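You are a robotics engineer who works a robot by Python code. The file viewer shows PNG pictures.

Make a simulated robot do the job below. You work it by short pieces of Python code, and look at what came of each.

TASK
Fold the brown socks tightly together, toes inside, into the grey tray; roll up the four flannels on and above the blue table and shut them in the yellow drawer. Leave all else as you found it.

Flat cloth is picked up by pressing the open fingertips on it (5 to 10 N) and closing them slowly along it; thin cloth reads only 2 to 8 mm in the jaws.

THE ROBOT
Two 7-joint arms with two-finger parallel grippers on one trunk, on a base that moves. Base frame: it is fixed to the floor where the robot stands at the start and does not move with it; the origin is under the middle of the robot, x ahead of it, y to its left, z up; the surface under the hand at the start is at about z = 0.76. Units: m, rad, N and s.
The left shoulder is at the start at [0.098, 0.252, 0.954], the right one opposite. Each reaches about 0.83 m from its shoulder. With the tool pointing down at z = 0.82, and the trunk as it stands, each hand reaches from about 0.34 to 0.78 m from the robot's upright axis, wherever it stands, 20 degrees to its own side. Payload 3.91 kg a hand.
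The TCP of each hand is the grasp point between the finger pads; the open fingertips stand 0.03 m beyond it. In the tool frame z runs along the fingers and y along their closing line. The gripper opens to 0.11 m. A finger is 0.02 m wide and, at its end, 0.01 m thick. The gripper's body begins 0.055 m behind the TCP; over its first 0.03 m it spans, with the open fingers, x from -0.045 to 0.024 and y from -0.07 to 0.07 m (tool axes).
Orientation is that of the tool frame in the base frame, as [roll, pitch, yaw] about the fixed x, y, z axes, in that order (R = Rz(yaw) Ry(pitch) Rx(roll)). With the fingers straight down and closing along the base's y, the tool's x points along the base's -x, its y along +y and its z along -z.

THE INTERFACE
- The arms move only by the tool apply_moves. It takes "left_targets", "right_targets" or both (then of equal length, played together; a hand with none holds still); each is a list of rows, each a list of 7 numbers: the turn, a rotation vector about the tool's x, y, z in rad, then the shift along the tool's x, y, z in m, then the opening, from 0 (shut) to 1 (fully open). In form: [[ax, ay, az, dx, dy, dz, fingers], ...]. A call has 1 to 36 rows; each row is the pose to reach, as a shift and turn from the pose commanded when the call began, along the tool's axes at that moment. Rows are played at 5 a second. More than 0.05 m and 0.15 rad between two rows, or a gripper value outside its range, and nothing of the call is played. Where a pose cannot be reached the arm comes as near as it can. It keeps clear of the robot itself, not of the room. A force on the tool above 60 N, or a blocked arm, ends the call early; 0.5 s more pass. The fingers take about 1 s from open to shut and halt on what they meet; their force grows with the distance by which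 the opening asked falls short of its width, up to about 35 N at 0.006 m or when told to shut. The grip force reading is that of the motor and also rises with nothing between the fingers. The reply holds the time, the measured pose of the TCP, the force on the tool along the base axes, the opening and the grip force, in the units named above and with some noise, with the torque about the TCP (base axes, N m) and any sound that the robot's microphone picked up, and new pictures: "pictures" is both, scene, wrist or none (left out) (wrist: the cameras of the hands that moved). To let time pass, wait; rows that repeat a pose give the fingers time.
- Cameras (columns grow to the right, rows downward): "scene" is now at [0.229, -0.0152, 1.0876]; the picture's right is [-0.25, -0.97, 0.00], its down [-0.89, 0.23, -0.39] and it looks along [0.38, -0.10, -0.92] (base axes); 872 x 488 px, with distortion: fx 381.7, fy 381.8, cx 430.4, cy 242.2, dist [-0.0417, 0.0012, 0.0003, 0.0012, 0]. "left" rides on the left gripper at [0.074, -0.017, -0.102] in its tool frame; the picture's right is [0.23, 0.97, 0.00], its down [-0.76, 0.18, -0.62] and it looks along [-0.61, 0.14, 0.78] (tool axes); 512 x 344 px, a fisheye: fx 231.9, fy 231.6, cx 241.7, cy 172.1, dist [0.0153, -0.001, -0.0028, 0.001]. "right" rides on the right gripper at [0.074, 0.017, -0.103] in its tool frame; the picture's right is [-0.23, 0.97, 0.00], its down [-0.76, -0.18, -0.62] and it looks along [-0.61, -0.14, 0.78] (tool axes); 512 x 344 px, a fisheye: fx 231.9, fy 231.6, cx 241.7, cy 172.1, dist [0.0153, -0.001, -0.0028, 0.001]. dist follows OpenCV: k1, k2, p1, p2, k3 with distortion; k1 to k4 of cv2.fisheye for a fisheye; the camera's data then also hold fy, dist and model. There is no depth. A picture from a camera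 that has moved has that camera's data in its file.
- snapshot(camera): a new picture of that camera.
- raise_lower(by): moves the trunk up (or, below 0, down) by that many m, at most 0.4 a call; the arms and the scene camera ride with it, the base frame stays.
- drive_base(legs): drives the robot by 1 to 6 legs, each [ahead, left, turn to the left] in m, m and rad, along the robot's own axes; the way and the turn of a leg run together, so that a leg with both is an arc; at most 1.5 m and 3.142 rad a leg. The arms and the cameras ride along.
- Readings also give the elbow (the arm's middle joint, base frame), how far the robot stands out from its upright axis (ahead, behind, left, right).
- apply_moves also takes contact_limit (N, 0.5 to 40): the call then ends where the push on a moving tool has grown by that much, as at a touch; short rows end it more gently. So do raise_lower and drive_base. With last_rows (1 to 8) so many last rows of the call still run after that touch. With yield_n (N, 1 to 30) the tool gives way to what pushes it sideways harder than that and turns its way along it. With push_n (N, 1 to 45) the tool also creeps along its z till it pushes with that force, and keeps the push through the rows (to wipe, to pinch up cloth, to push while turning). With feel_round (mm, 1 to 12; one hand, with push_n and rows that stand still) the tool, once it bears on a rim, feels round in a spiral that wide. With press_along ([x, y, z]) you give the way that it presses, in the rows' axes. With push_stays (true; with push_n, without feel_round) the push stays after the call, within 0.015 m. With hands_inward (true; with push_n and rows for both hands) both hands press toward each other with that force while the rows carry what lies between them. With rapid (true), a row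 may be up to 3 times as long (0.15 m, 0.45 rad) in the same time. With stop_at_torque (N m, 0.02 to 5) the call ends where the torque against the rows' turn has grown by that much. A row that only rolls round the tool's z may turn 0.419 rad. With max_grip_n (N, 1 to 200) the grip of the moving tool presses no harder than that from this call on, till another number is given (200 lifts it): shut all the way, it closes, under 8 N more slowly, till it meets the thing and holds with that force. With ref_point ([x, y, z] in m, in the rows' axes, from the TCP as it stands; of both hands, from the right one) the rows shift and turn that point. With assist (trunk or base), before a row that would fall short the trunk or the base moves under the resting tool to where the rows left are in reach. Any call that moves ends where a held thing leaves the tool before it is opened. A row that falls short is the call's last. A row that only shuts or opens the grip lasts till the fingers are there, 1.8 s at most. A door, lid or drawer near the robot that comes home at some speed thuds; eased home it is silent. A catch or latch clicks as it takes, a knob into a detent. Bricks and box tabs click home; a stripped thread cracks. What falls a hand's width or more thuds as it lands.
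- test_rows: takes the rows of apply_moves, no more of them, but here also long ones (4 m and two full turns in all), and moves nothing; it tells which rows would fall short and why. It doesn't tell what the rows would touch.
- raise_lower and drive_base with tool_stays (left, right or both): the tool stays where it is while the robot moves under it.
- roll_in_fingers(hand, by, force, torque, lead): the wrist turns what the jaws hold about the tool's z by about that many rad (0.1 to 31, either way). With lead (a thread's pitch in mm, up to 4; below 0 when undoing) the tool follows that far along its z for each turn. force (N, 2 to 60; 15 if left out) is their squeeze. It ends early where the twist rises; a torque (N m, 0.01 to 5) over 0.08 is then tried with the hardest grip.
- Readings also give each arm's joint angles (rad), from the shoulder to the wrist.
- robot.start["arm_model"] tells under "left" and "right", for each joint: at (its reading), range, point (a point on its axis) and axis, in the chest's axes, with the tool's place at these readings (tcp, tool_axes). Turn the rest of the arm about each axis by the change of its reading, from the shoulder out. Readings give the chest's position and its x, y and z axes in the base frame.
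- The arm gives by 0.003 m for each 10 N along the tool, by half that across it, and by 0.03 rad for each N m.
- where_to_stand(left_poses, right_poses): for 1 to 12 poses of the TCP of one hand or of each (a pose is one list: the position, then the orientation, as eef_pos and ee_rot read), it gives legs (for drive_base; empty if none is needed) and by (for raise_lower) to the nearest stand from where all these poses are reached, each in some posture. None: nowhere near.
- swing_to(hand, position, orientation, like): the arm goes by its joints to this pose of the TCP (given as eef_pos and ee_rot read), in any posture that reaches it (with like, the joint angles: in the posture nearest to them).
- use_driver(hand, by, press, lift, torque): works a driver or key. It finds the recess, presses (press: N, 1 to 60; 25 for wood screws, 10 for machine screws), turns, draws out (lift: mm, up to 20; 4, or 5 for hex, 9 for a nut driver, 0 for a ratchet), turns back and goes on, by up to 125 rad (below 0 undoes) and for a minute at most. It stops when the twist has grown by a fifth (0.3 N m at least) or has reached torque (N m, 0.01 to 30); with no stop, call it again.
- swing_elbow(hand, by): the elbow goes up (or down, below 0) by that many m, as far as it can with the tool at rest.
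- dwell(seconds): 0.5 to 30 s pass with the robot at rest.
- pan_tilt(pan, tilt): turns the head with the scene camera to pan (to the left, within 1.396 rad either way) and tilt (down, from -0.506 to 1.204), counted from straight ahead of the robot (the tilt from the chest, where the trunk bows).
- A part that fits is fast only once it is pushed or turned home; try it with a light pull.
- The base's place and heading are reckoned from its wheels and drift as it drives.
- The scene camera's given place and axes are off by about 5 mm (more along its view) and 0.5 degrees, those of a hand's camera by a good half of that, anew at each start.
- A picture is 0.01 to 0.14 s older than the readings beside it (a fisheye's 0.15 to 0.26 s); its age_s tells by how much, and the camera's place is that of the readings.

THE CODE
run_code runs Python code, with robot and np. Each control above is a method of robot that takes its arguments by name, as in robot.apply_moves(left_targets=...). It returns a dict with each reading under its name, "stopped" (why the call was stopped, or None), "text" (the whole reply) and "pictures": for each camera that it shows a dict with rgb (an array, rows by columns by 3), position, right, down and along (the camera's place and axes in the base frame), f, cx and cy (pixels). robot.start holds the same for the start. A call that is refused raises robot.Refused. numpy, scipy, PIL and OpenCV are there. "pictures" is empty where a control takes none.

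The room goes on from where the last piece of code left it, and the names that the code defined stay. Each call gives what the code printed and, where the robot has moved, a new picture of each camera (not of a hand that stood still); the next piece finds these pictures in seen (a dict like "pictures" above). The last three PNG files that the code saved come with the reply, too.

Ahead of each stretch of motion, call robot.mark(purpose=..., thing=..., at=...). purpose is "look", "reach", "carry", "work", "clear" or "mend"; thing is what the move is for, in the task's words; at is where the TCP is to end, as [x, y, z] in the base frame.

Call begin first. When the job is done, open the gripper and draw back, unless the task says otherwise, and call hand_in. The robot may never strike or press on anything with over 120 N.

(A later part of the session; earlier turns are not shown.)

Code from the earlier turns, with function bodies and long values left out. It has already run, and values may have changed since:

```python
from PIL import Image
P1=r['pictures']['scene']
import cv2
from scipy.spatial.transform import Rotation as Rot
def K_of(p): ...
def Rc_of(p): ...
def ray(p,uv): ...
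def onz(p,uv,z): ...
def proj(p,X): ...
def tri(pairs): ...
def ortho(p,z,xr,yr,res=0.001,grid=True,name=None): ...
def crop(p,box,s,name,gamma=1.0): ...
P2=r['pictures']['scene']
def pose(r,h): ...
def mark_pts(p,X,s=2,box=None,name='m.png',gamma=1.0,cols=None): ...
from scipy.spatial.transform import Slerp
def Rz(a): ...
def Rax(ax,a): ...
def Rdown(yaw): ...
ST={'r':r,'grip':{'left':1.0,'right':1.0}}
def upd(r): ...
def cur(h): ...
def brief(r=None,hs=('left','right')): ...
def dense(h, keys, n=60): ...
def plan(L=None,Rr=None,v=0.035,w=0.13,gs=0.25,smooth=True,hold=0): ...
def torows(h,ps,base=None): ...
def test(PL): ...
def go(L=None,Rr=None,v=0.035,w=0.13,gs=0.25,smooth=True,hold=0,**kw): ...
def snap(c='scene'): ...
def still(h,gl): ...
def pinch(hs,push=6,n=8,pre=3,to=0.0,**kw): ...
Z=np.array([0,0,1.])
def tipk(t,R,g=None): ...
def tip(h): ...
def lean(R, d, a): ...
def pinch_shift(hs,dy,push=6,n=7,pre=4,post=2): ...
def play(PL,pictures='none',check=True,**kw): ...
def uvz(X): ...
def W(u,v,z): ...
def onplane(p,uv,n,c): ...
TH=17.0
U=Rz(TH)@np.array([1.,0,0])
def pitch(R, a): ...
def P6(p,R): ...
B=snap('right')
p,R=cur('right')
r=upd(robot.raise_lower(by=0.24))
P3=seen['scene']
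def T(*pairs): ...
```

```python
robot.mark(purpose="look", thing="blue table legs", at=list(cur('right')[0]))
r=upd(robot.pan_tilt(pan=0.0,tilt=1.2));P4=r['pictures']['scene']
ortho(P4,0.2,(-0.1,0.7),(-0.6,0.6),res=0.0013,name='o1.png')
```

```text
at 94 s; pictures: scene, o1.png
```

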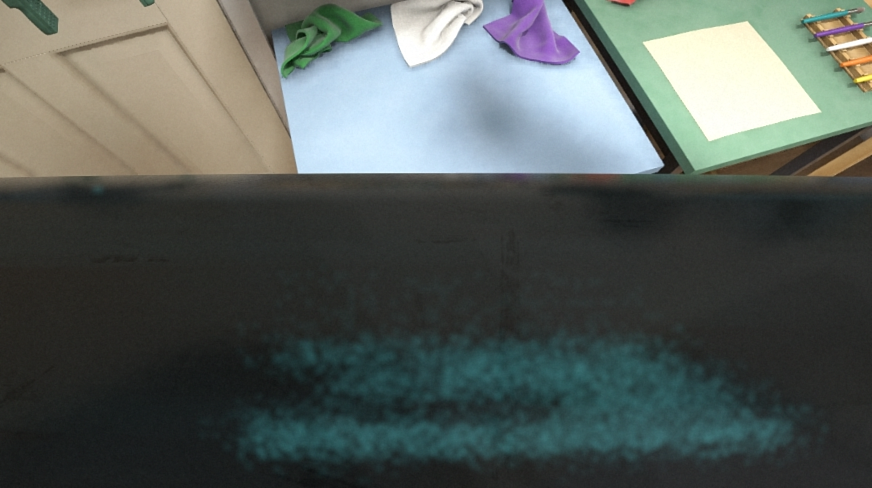

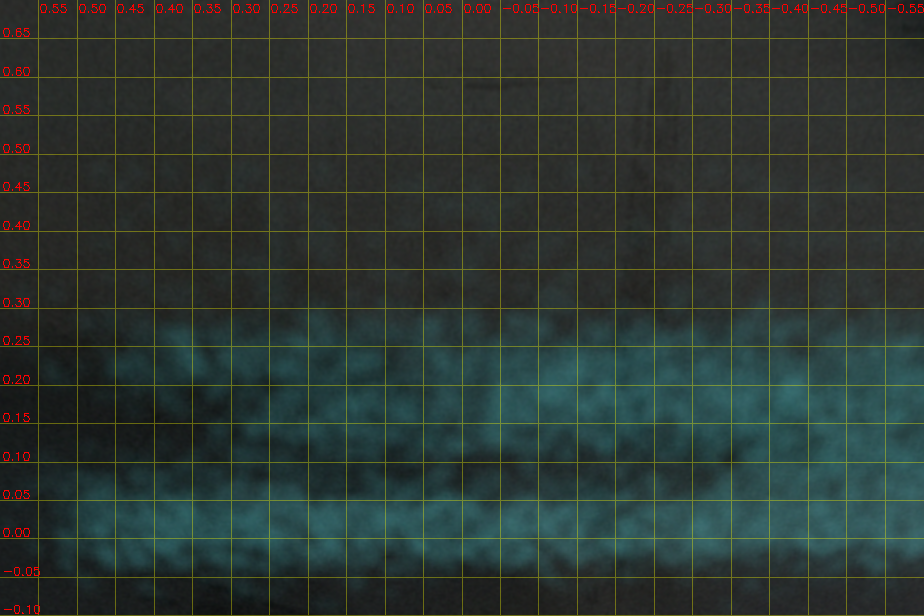

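```python
def base():
    x,y,h=ST['r']['robot x, y, heading'];return np.array([x,y,0.]),h
def leg_to(u,v,hd=TH):
    b,h=base();th=np.radians(hd)-h;dw=W(u,v,0)-b
    a=Rz(-np.degrees(h+th/2))@dw/np.sinc(th/2/np.pi);return [float(a[0]),float(a[1]),float(th)]
r=upd(robot.pan_tilt(pan=0.0,tilt=0.62))
lg=leg_to(0.02,-0.225);print(lg)
robot.mark(purpose="carry", thing="folded brown socks", at=list(W(0.775,-0.40,1.15)))
r=upd(robot.drive_base(legs=[lg]));print(r['text']);P5=r['pictures']['scene']
print(uvz(base()[0]))
```

```text
[0.053352715277361434, -0.22403950423949312, 0.29170597283903604]
time: 103.6
left_eef_pos: [0.4192, 0.1952, 1.1392]
left_ee_rot: [-3.134, 0.005, -2.501]
left_contact_force: [0.0, 0.0, 0.1]
left_torque: [0.01, -0.01, 0.0]
left_finger_gap: 0.0759
left_gripper_force: 0.0
left_joint angles: [1.833, 0.939, -1.042, 1.918, 1.681, -2.011, 1.333]
left_elbow: [0.187, 0.3492, 1.1929]
right_eef_pos: [0.6481, -0.2151, 1.2099]
right_ee_rot: [-3.138, 0.705, -2.847]
right_contact_force: [-1.1, 0.5, -0.2]
right_torque: [-0.07, -0.1, -0.1]
right_finger_gap: 0.0258
right_gripper_force: 6.6
right_joint angles: [2.096, 0.689, -1.293, 1.943, -1.972, 1.649, -1.958]
right_elbow: [0.514, -0.5419, 1.254]
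trunk travel left (down, up): [-0.454, 0.06]
robot x, y, heading: [0.0843, -0.2106, 0.299]
stands out: [0.57, 0.28, 0.58, 0.51]
chest position: [0.1085, -0.2036, 1.2037]
chest axes: [[0.8987, 0.2753, -0.3414], [-0.293, 0.9561, -0.0003], [0.3263, 0.1003, 0.9399]]
head pan, tilt: [0.0, 0.618]
[ 0.019 -0.226  0.   ]
at 104 s; pictures: scene, right, left
```

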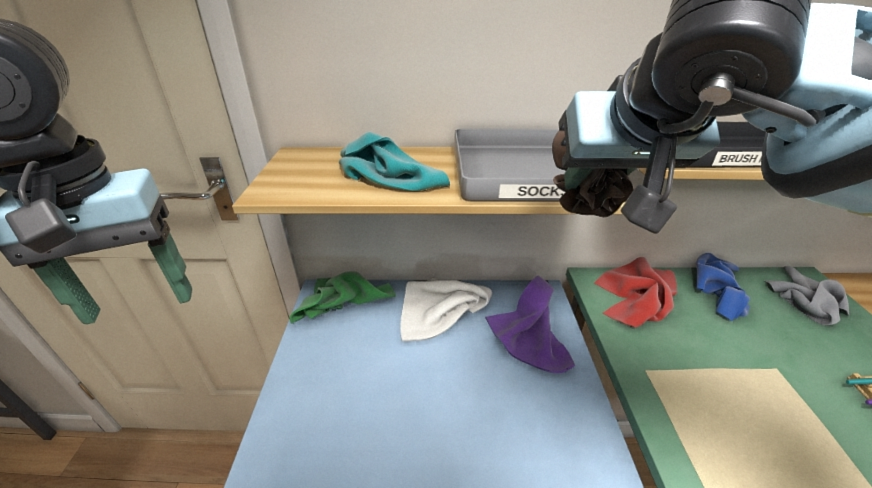

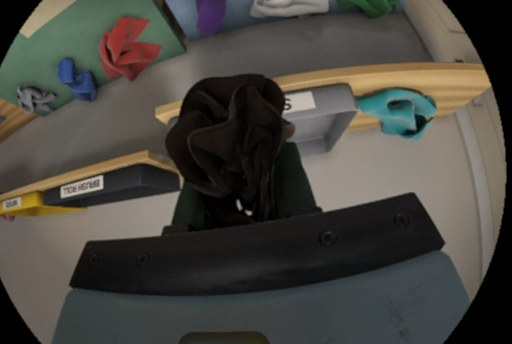

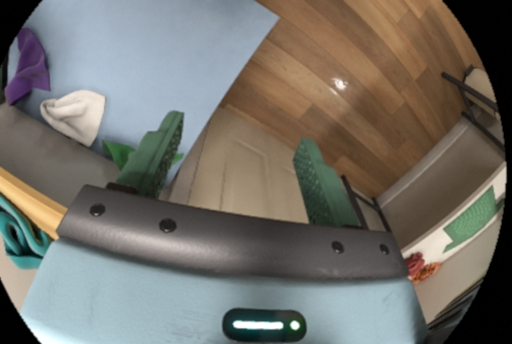

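```python
print('tray',uvz(onz(P5,[(462,178),(455,129)],1.148)),'shelf',uvz(onz(P5,[(233,206),(279,148),(560,206)],1.108)))
print('table',uvz(onz(P5,[(224,487),(305,281),(562,281),(644,487)],0.767)))
def RT(yaw=0): return Rdown(TH+yaw)
Rp=pitch(RT(0),41)
KR=[tipk(W(0.67,-0.40,1.215),Rp),tipk(W(0.775,-0.40,1.195),Rp),tipk(W(0.79,-0.40,1.135),Rp)]
PLn=plan(None,KR,v=0.025);t=test(PLn)
crop(P5,(270,110,620,390),3.5,'c1.png',0.8)
```

```text
tray [[ 0.6885 -0.272   1.148 ]
 [ 0.8981 -0.2731  1.148 ]] shelf [[ 0.679   0.0682  1.108 ]
 [ 0.9078  0.0736  1.108 ]
 [ 0.6782 -0.4183  1.108 ]]
table [[ 0.4293  0.0846  0.767 ]
 [ 0.8992  0.0838  0.767 ]
 [ 0.8995 -0.5523  0.767 ]
 [ 0.43   -0.5478  0.767 ]]
test(12 rows): every row is in reach
at 104 s; pictures: scene, c1.png
```

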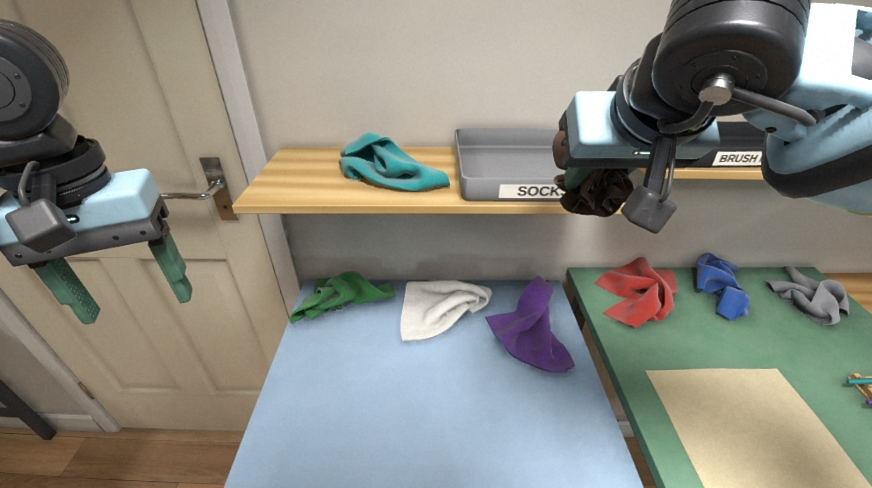

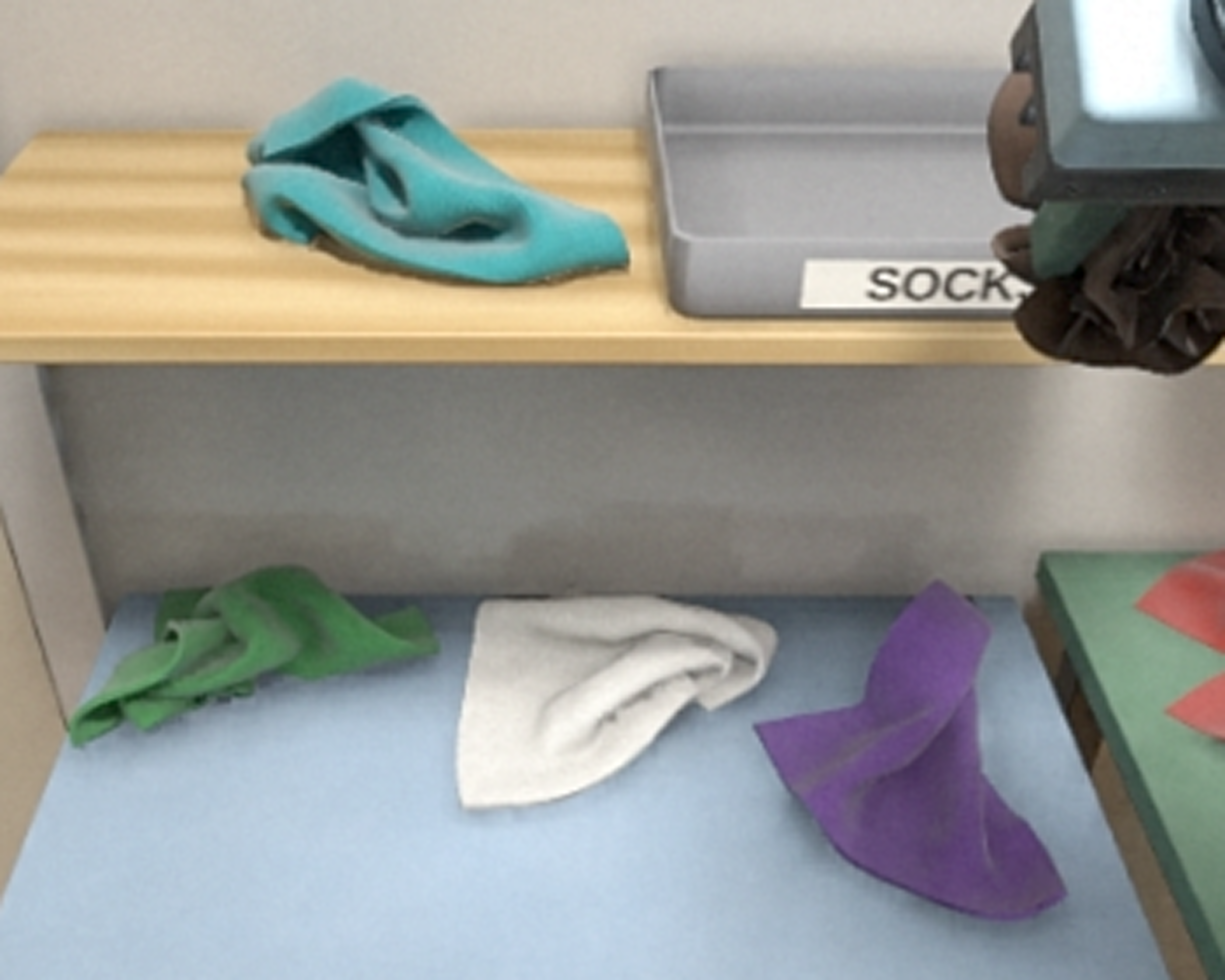

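```python
KR=[tipk(W(0.67,-0.398,1.212),Rp),tipk(W(0.775,-0.395,1.19),Rp),tipk(W(0.795,-0.395,1.132),Rp)]
r=go(None,KR,v=0.025)
r=go(None,[tipk(W(0.795,-0.395,1.110),Rp)],v=0.004,contact_limit=2.5)
brief(hs=['right']);print(uvz(tip('right')))
```

```text
t 109.2 stopped stopped in row 7 (right hand): the force on the tool changed by as much as was asked; the commanded pose now lies on the row's line, as far along as the tool got
  right [0.8585, -0.1503, 1.1327] [-3.141, 0.716, -2.843] F [-1.2, 0.7, 1.8] gap 0.026 gF 6.5 q [1.972, 0.293, -1.384, 0.92, -2.079, 1.182, -2.475]
  >> right joints allow a turn about the tool's z of: [5.76, -0.524]
  >> stopped in row 7 (right hand): the force on the tool changed by as much as was asked; the commanded pose now lies on the row's line, as far along as the tool got
[ 0.7941 -0.3947  1.1131]
at 109 s; pictures: scene, right
```

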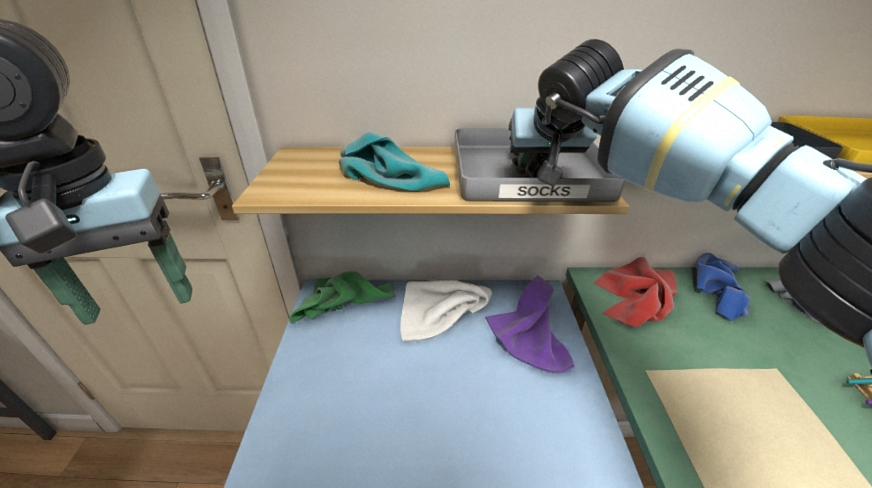

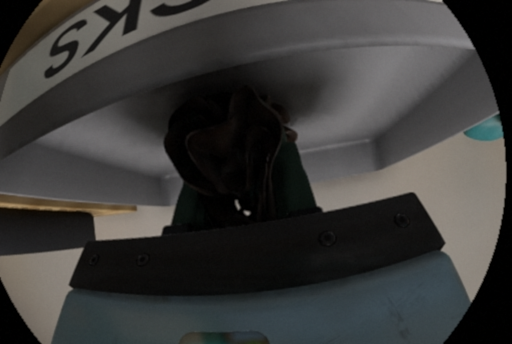

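```python
t1=tip('right')
robot.mark(purpose="clear", thing="folded brown socks", at=list(W(0.60,-0.44,1.22)))
ST['grip']['right']=0.24
r=go(None,[tipk(t1+Z*0.003,Rp,0.85),tipk(t1+Z*0.07-U*0.02,Rp,0.9),tipk(W(0.68,-0.42,1.215),Rp,0.9),tipk(W(0.58,-0.46,1.20),Rp,0.8)],v=0.028,gs=0.13,max_grip_n=200)
brief(hs=['right'])
A=snap();crop(A,(320,100,640,220),4.5,'c1.png',0.7)
B=snap('right');crop(B,(130,40,450,200),4,'c2.png',0.55)
```

```text
t 113.7 stopped None
  right [0.6728, -0.2756, 1.2183] [-3.14, 0.716, -2.841] F [-1.1, 0.2, -0.2] gap 0.0893 gF 0.0 q [2.101, 0.855, -1.278, 1.95, -1.932, 1.583, -2.103]
  >> right joints allow a turn about the tool's z of: [5.236, -0.873]
at 114 s; pictures: scene, right, c1.png, c2.png
```

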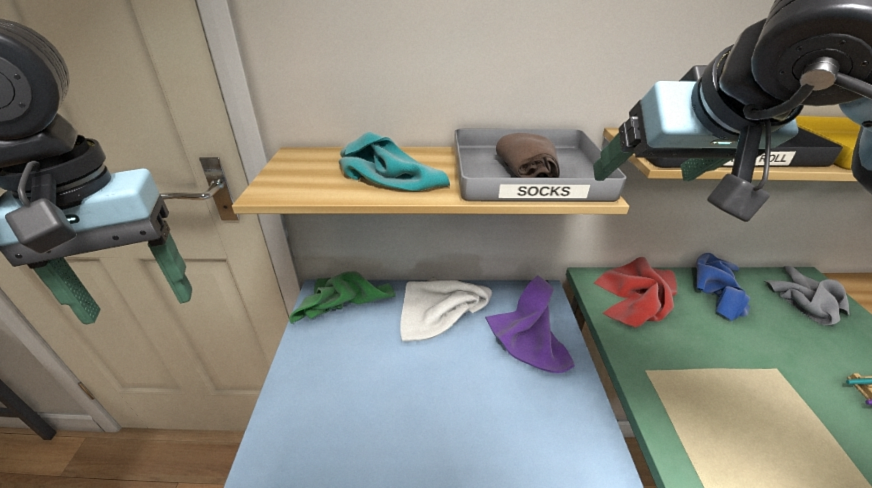

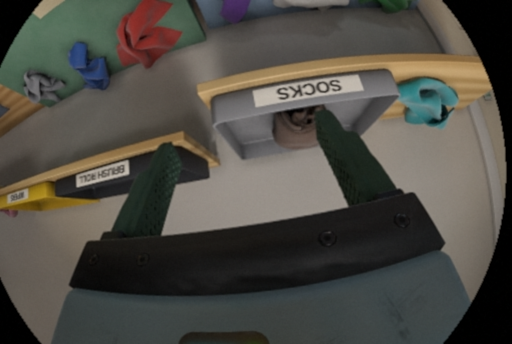

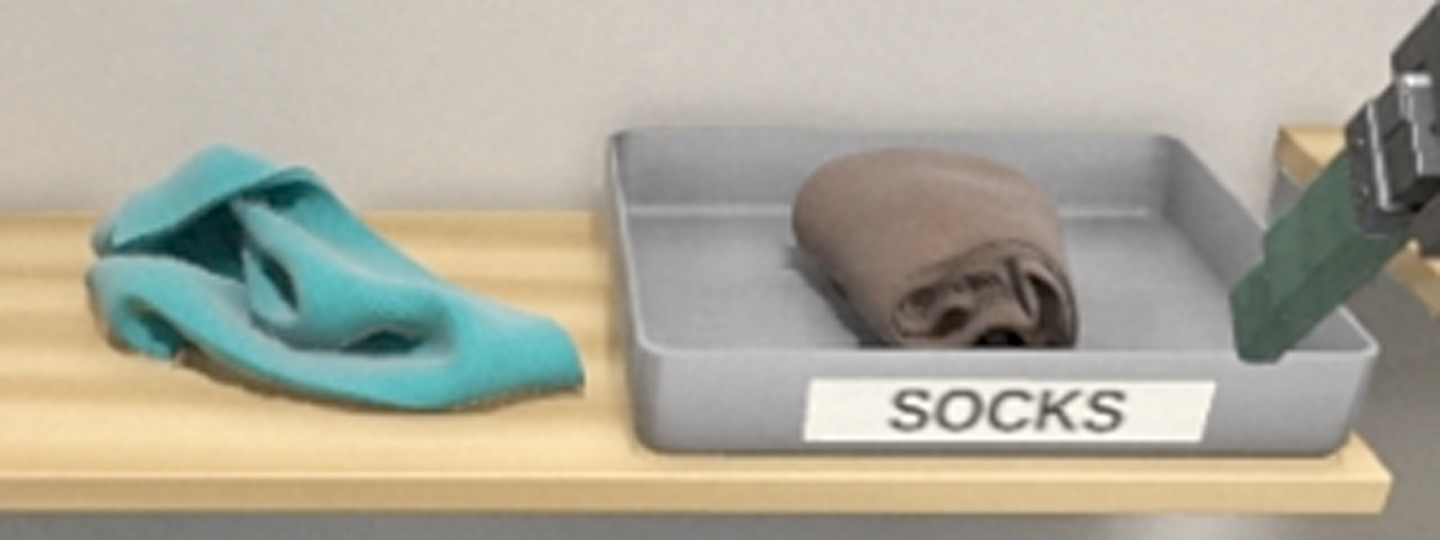

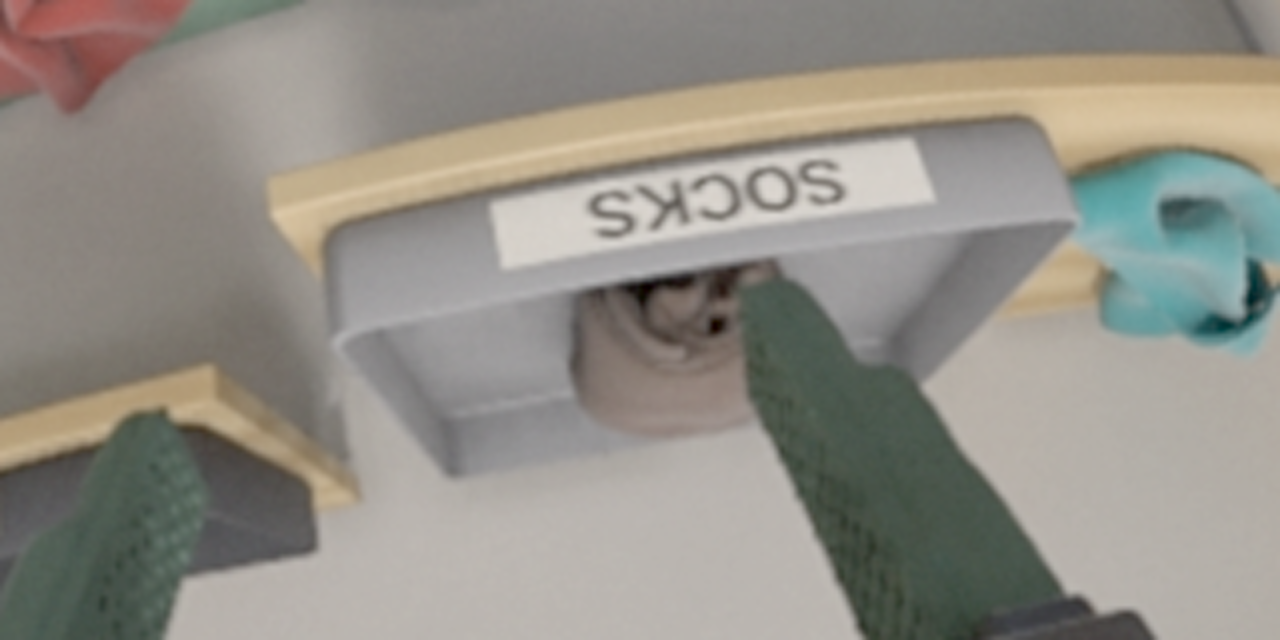

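```python
def stack(c='scene',n=4):
    ps=[snap(c) for _ in range(n)];p=dict(ps[-1]);p['rgb']=np.mean([q['rgb'].astype(float) for q in ps],0).round().astype(np.uint8);return p
P6_=stack()
def cr(p,box,s,gamma=1.0,ticks=True):
    a=p['rgb'][box[1]:box[3],box[0]:box[2]]
    a=(255*(a/255.)**gamma).astype(np.uint8);im=cv2.resize(a,None,fx=s,fy=s,interpolation=cv2.INTER_CUBIC)
    if ticks:
        st=20 if s>=3 else 50
        for x in range(-(-box[0]//st)*st,box[2],st):
            X=int((x-box[0]+.5)*s);cv2.line(im,(X,0),(X,8),(255,0,0),1);cv2.putText(im,str(x),(X+2,18),0,0.4,(255,0,0),1)
        for y in range(-(-box[1]//st)*st,box[3],st):
            Y=int((y-box[1]+.5)*s);cv2.line(im,(0,Y),(8,Y),(255,0,0),1);cv2.putText(im,str(y),(10,Y+4),0,0.4,(255,0,0),1)
    return im
def save(ims,name='c1.png',axis=1):
    if not isinstance(ims,list): ims=[ims]
    o=1-axis;m=max(i.shape[o] for i in ims)
    ims=[np.pad(i,[(0,m-i.shape[0]) if o==0 else (0,4),(0,m-i.shape[1]) if o==1 else (0,4),(0,0)]) for i in ims]
    Image.fromarray(np.concatenate(ims,axis)).save(name)
save([cr(P6_,(330,122,460,200),7,0.8),cr(P3,(272,55,420,130),6.2,0.8),cr(P1,(242,78,420,150),5.1,0.8)],axis=0)
```

```text
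at 114 s; pictures: c1.png
```

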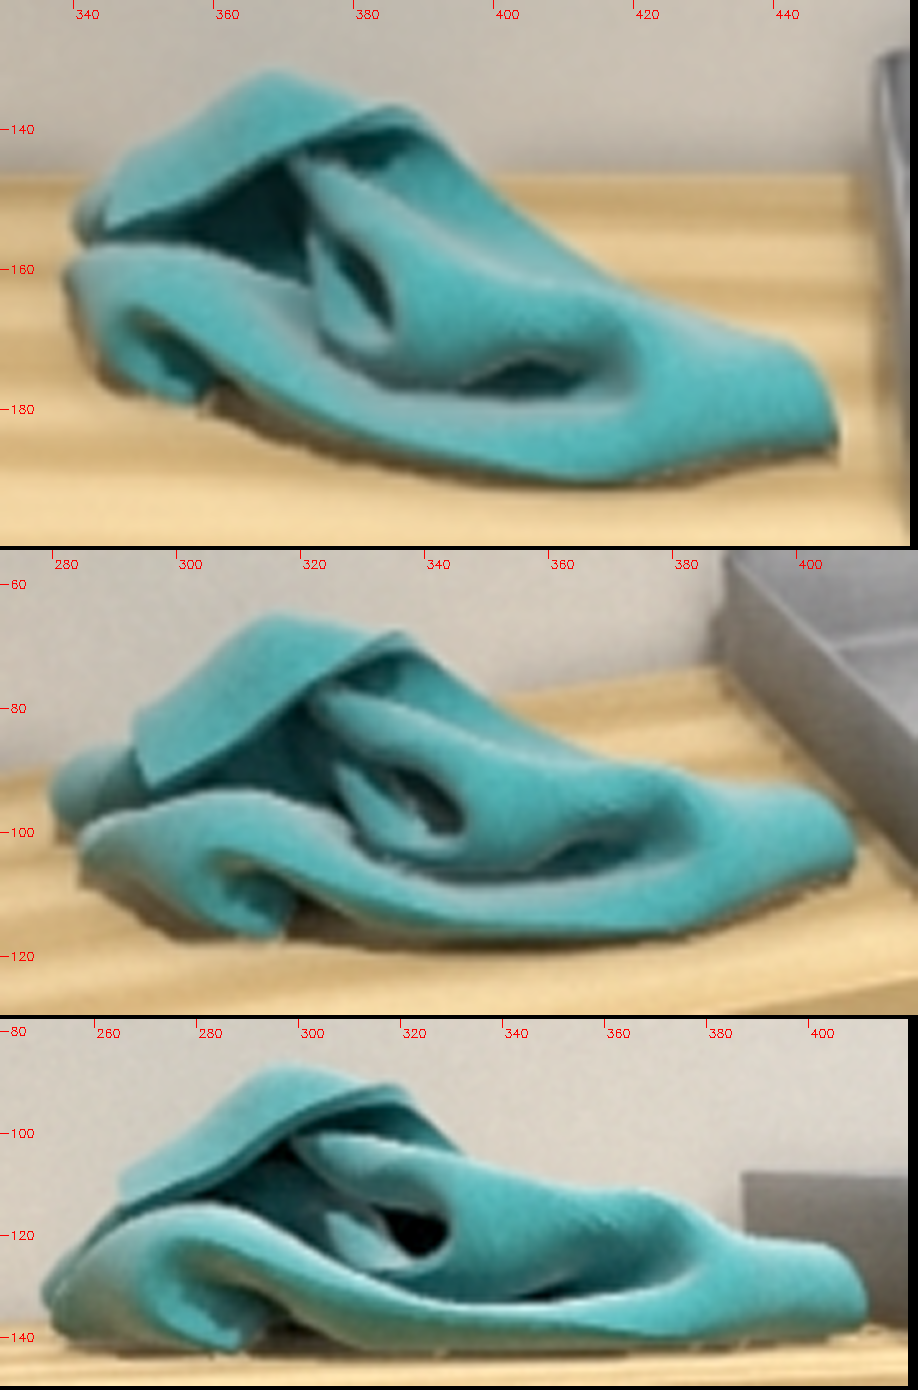

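```python
# odometry offset between the two stances, from the shelf corners
print('flap corner',T((P6_,(345,154)),(P3,(296,93)),(P1,(265,112))), T((P3,(296,93)),(P1,(265,112))))
print('flap peak R',T((P6_,(386,137)),(P3,(335,68)),(P1,(318,91))))
print('top',T((P6_,(368,132)),(P3,(316,65)),(P1,(297,87))))
print('right corner',T((P6_,(449,186)),(P3,(409,107)),(P1,(411,137))))
print('under corner',T((P6_,(357,179)),(P3,(316,117)),(P1,(288,143))))
print('inner corner',T((P6_,(374,154)),(P3,(326,89)),(P1,(306,116))))
print('front fold top',T((P6_,(352,156)),(P3,(308,93)),(P1,(282,114))))
print(uvz(cur('left')[0]))
```

```text
flap corner (array([ 0.7757, -0.0896,  1.1487]), [array([0.8, 0. ]), array([-0.8,  0.8]), array([-0., -1.])]) (array([ 0.7808, -0.0904,  1.1477]), [array([-0.6,  0.2]), array([ 0.8, -0.2])])
flap peak R (array([ 0.7873, -0.1568,  1.173 ]), [array([ 0.8, -0.2]), array([-1.1,  1.1]), array([ 0.4, -1. ])])
top (array([ 0.7922, -0.1296,  1.1792]), [array([2. , 0.1]), array([-0.7,  1.6]), array([-1.5, -2. ])])
right corner (array([ 0.7247, -0.2576,  1.1167]), [array([ 0.9, -0.1]), array([-0. ,  0.9]), array([-1., -1.])])
under corner (array([ 0.7549, -0.1101,  1.1136]), [array([1.6, 0.3]), array([-0.8,  1.2]), array([-1. , -1.7])])
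inner corner (array([ 0.7848, -0.137 ,  1.1438]), [array([1.8, 0.6]), array([-1.,  1.]), array([-1.1, -1.8])])
front fold top (array([ 0.7653, -0.1061,  1.1484]), [array([2.9, 0.7]), array([-1.1,  1.6]), array([-2.4, -2.9])])
[0.4582 0.0637 1.1392]
at 114 s; pictures: none, as the robot has not moved
```

```python
def Wd(u,v,z): x=W(u,v,z); return x/np.linalg.norm(x)
def Rzy(zv,yv):
    zv=zv/np.linalg.norm(zv);yv=yv-zv*(yv@zv);yv/=np.linalg.norm(yv);return np.stack([np.cross(yv,zv),yv,zv],1)
Rt=Rzy(Wd(np.cos(np.radians(26)),-0.15,-np.sin(np.radians(26))),Wd(0,0.3,1))
KL=[tipk(W(0.60,-0.03,1.17),Slerp([0,1],Rot.from_matrix([cur('left')[1],Rt]))(0.7).as_matrix(),0.5),tipk(W(0.715,-0.107,1.18),Rt,0.33)]
PLn=plan(KL,None,v=0.03,w=0.13);t=test(PLn)
if t['text'].startswith('every'):
    robot.mark(purpose="reach", thing="teal flannel", at=list(W(0.78,-0.117,1.17)))
    r=play(PLn);brief(hs=['left'])
    B=stack('left',3);A=snap();save([cr(B,(90,20,400,230),4,0.7),cr(A,(270,100,480,220),5,0.8)],axis=0)
```

```text
test(17 rows): every row is in reach
t 117.9 stopped None
  left [0.6917, 0.1027, 1.1919] [2.039, 0.29, 1.845] F [0.2, -0.1, -0.2] gap 0.0353 gF 0.0 q [2.1, 0.576, -1.595, 1.658, 0.735, -1.025, -0.059]
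  >> left joints allow a turn about the tool's z of: [3.665, -4.363]
at 118 s; pictures: scene, left, c1.png
```

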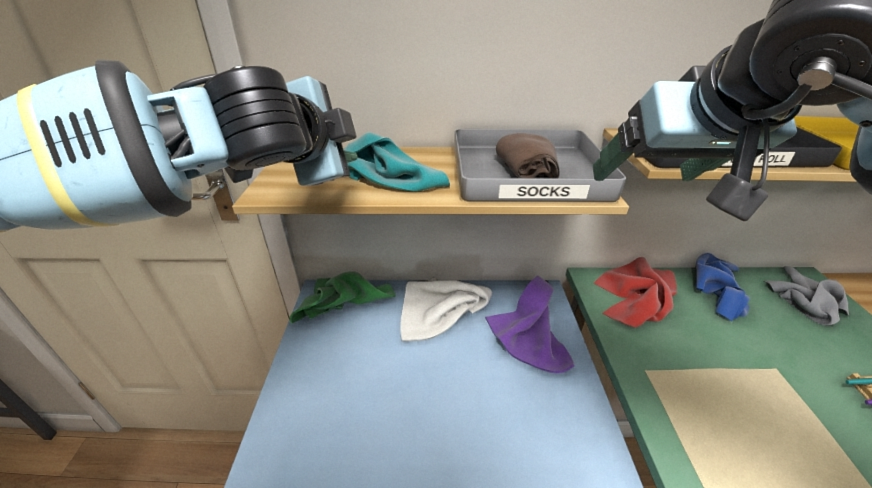

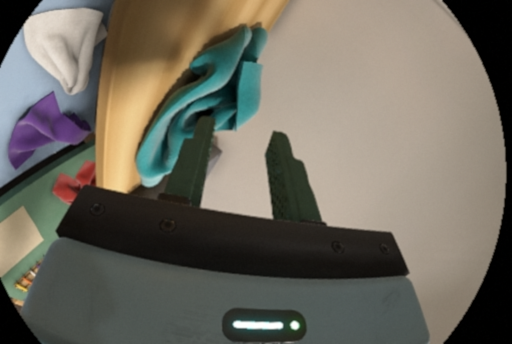

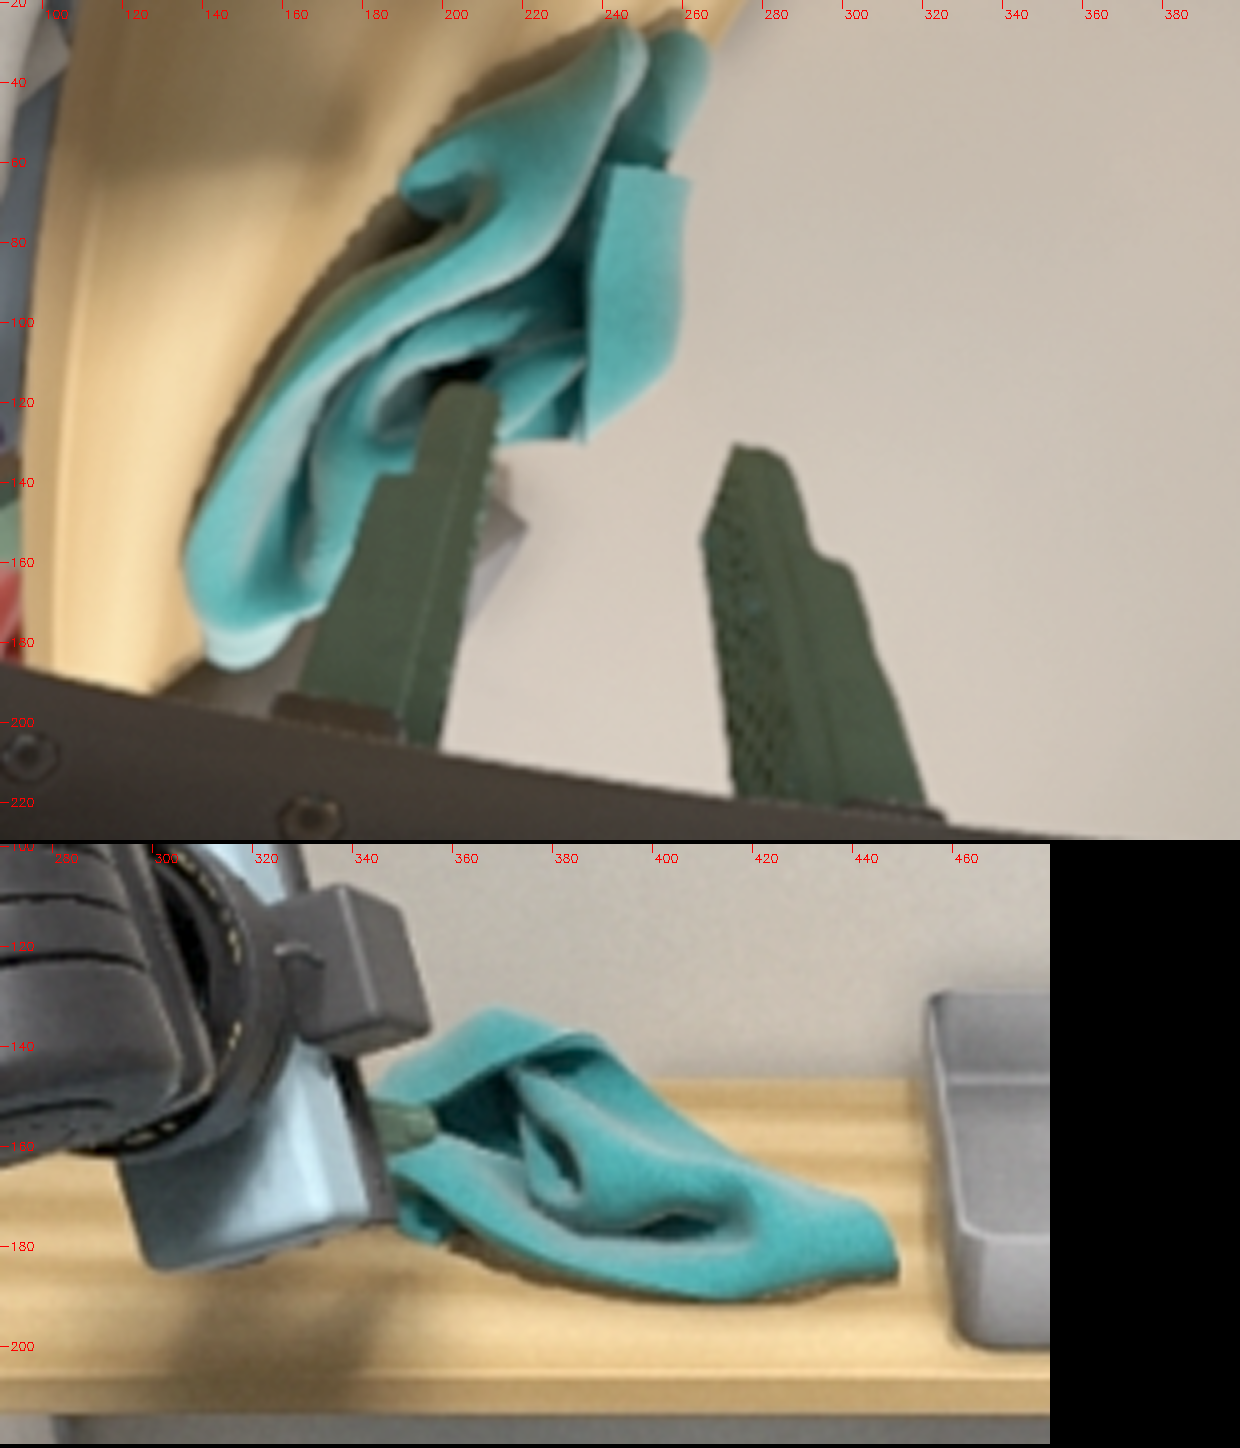

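```python
print('corner',T((B,(242,61)),(P6_,(345,154))),'peak',T((B,(235,130)),(P6_,(386,137))))
for uu in (0.765,0.775,0.785):
    print(uu,uvz(onplane(B,[(242,61),(237,85),(236,100),(235,130)],U,uu)).round(4).tolist())
print('front fold crest',uvz(onplane(B,[(236,62),(226,82),(210,93),(190,100)],U,0.762)).round(4).tolist())
print(uvz(np.array(B['position'])), uvz(tip('left')))
```

```text
corner (array([ 0.7817, -0.0866,  1.1388]), [array([7.3, 3.3]), array([0.4, 4.3])]) peak (array([ 0.7928, -0.1557,  1.1638]), [array([6. , 2.2]), array([0.8, 4.1])])
0.765 [[0.765, -0.082, 1.1377], [0.765, -0.102, 1.1442], [0.765, -0.114, 1.15], [0.765, -0.139, 1.1633]]
0.775 [[0.775, -0.0856, 1.134], [0.775, -0.1068, 1.1408], [0.775, -0.1194, 1.147], [0.775, -0.1459, 1.1611]]
0.785 [[0.785, -0.0891, 1.1302], [0.785, -0.1115, 1.1375], [0.785, -0.1249, 1.144], [0.785, -0.1528, 1.1588]]
front fold crest [[0.762, -0.0846, 1.1348], [0.762, -0.1044, 1.1354], [0.762, -0.1225, 1.1268], [0.762, -0.1419, 1.111]]
[ 0.5945 -0.0215  1.2015] [ 0.7146 -0.1079  1.1807]
at 118 s; pictures: none, as the robot has not moved
```

```python
p,R=cur('left');g=ST['r']['left_finger_gap']
pts=[p+R@np.array([sx*0.01,sy*g/2,zz]) for zz in(0.026,) for sy in(-1,1) for sx in(1,-1)]
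print(proj(B,pts))
save([cr(B,(185,100,310,175),9,0.5)])
```

```text
[[215.3537 120.6982]
 [210.354  147.3875]
 [270.5537 132.0724]
 [261.9335 157.2464]]
at 118 s; pictures: c1.png
```

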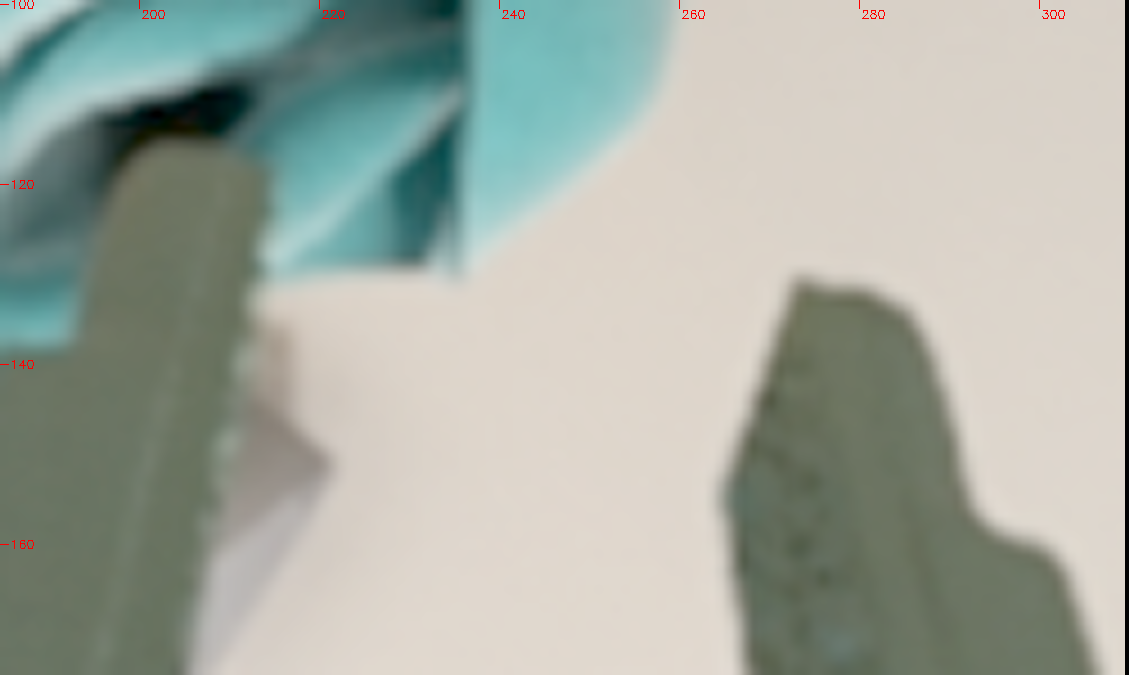

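```python
off=Rt[:,1]*(0.0175+0.005)
KL=[tipk(W(0.750,-0.116,1.145)+off,Rt),tipk(W(0.778,-0.119,1.136)+off,Rt),tipk(W(0.800,-0.122,1.137)+off,Rt)]
r=go(KL,None,v=0.012);brief(hs=['left'])
B=stack('left',2);A=snap();save([cr(B,(110,0,380,200),4,0.7),cr(A,(290,100,480,200),5,0.8)],axis=0)
```

```text
t 120.4 stopped None
  left [0.7861, 0.1225, 1.1671] [2.039, 0.29, 1.843] F [0.5, 0.0, 0.1] gap 0.0353 gF 0.1 q [2.039, 0.36, -1.62, 1.159, 0.819, -0.78, -0.255]
  >> left joints allow a turn about the tool's z of: [3.316, -4.363]
at 120 s; pictures: scene, left, c1.png
```

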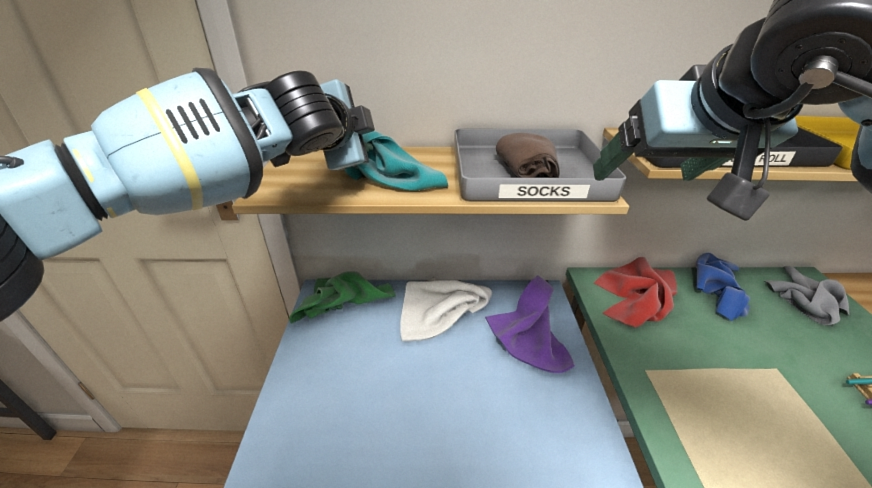

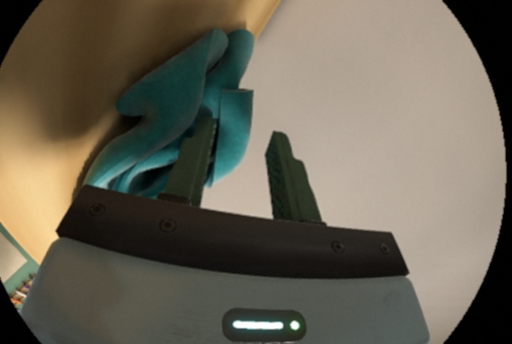

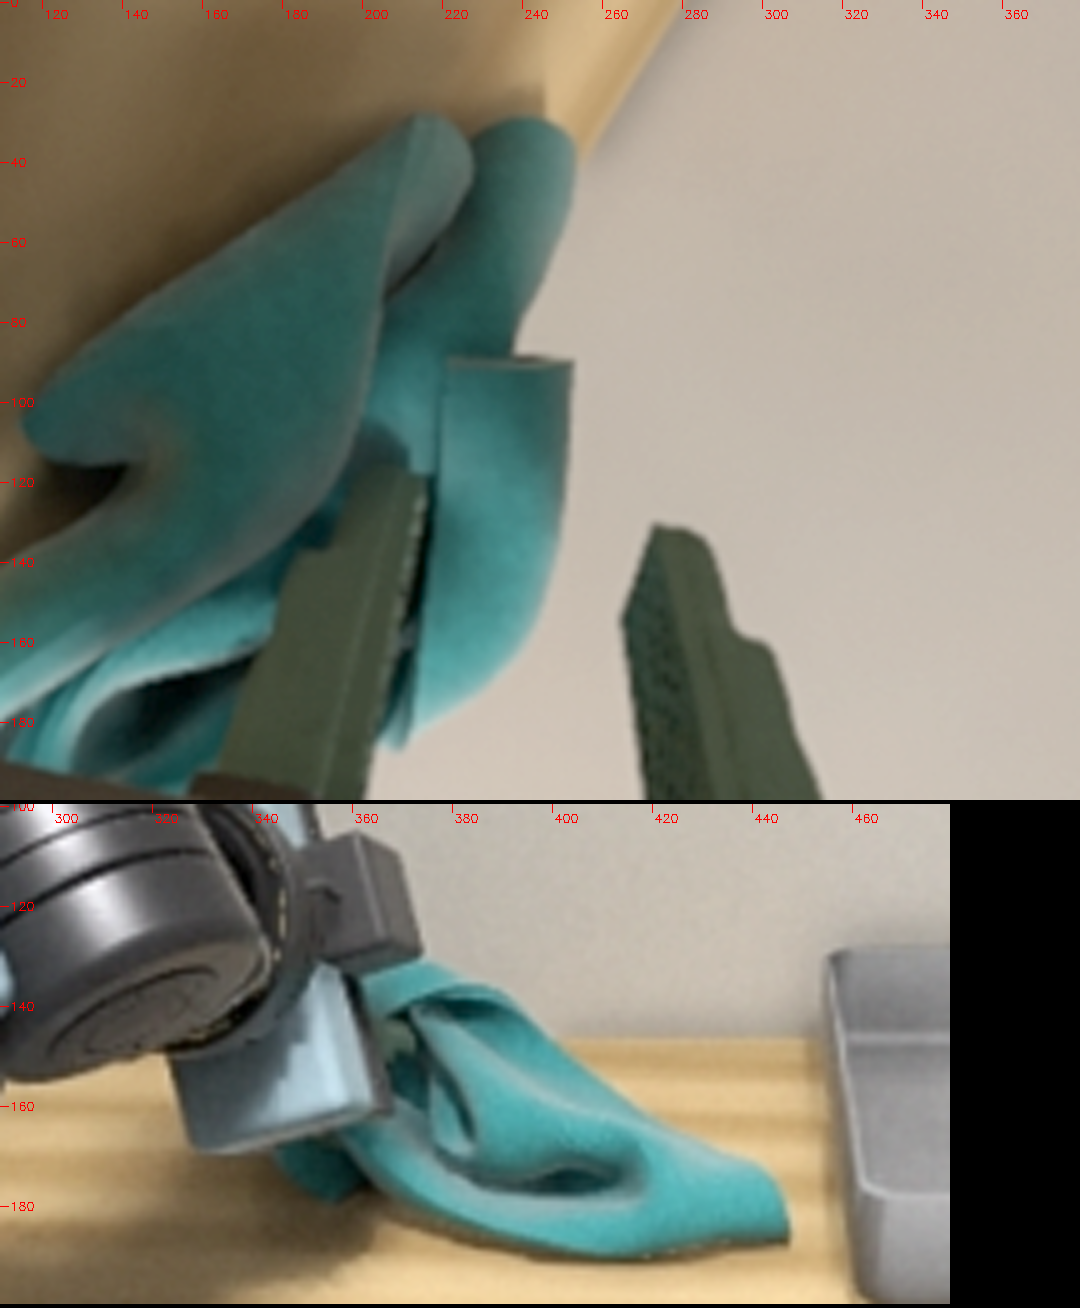

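```python
dr=ray(B,[(220,90)])[0];o=np.array(B['position'])
a0=W(0.765,-0.082,1.1377);a1=W(0.785,-0.0891,1.1302);d1=(a1-a0)/np.linalg.norm(a1-a0)
s=np.linalg.lstsq(np.c_[dr,-d1],a0-o,rcond=None)[0];print(uvz(o+dr*s[0]),uvz(a0+d1*s[1]))
t1=tip('left')+W(0.012,-0.001,0.0)
r=go([tipk(t1,Rt),tipk(t1-Rt[:,1]*0.012,Rt,0)],None,v=0.008,gs=0.08,hold=4);brief(hs=['left'])
B=stack('left',2);A=snap();save([cr(B,(110,0,380,200),4,0.7),cr(A,(290,100,480,200),5,0.8)],axis=0)
```

```text
[ 0.8205 -0.1018  1.1245] [ 0.8183 -0.1009  1.1177]
t 122.6 stopped None
  left [0.7934, 0.1205, 1.1572] [2.04, 0.291, 1.852] F [0.4, 0.1, 0.2] gap 0.0036 gF 4.5 q [2.018, 0.333, -1.616, 1.115, 0.803, -0.768, -0.253]
  >> left joints allow a turn about the tool's z of: [3.316, -4.363]
at 123 s; pictures: scene, left, c1.png
```

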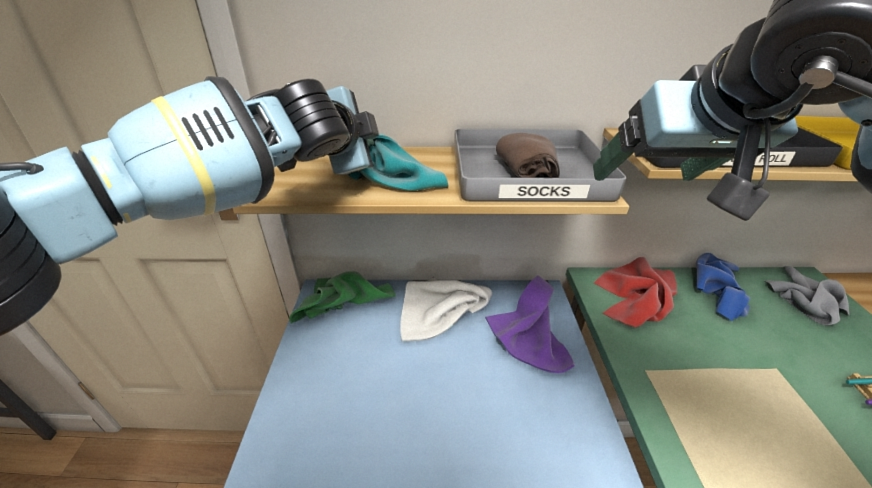

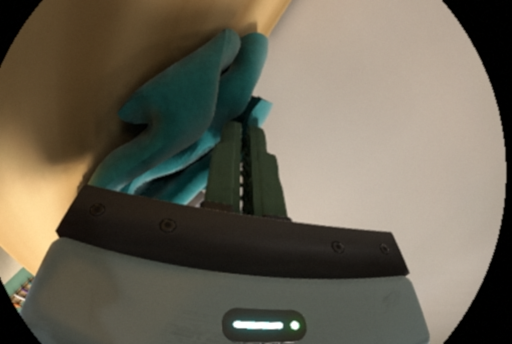

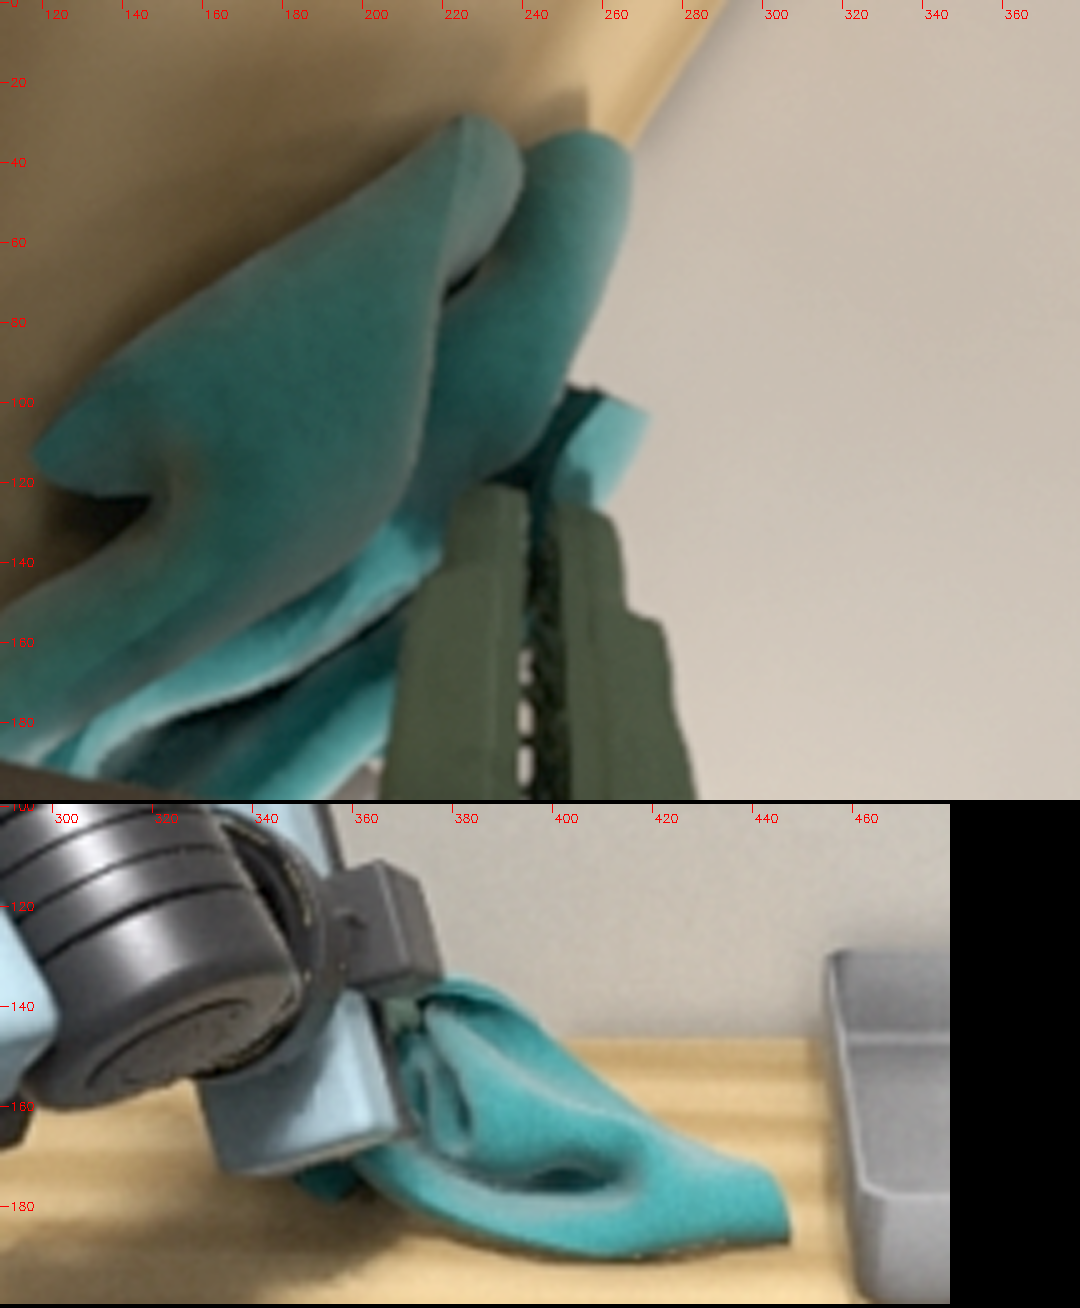

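```python
t1=tip('left');print(uvz(t1))
robot.mark(purpose="carry", thing="teal flannel", at=list(W(0.55,-0.12,1.05)))
r=upd(robot.apply_moves(left_targets=still('left',[0,0])));brief(hs=['left'])
Rt2=Rzy(Wd(0.75,-0.15,-0.66),Wd(0.6,0.15,0.8))
r=go([tipk(t1+W(-0.01,0.005,0.05),Rt),tipk(t1+W(-0.07,0.02,0.13),Rt2)],None,v=0.018);brief(hs=['left'])
```

```text
[ 0.8171 -0.1205  1.1459]
t 123.1 stopped None
  left [0.7934, 0.1205, 1.1573] [2.04, 0.291, 1.852] F [0.4, 0.0, 0.2] gap 0.0036 gF 4.5 q [2.018, 0.332, -1.616, 1.115, 0.803, -0.768, -0.253]
  >> left joints allow a turn about the tool's z of: [3.316, -4.363]
t 125.7 stopped None
  left [0.7244, 0.122, 1.2926] [2.305, 0.206, 1.845] F [0.3, 0.1, -0.1] gap 0.0022 gF 35.3 q [2.279, 0.368, -1.496, 1.105, 1.325, -1.176, -0.702]
  >> left joints allow a turn about the tool's z of: [2.269, -3.84]
at 126 s; pictures: scene, left
```

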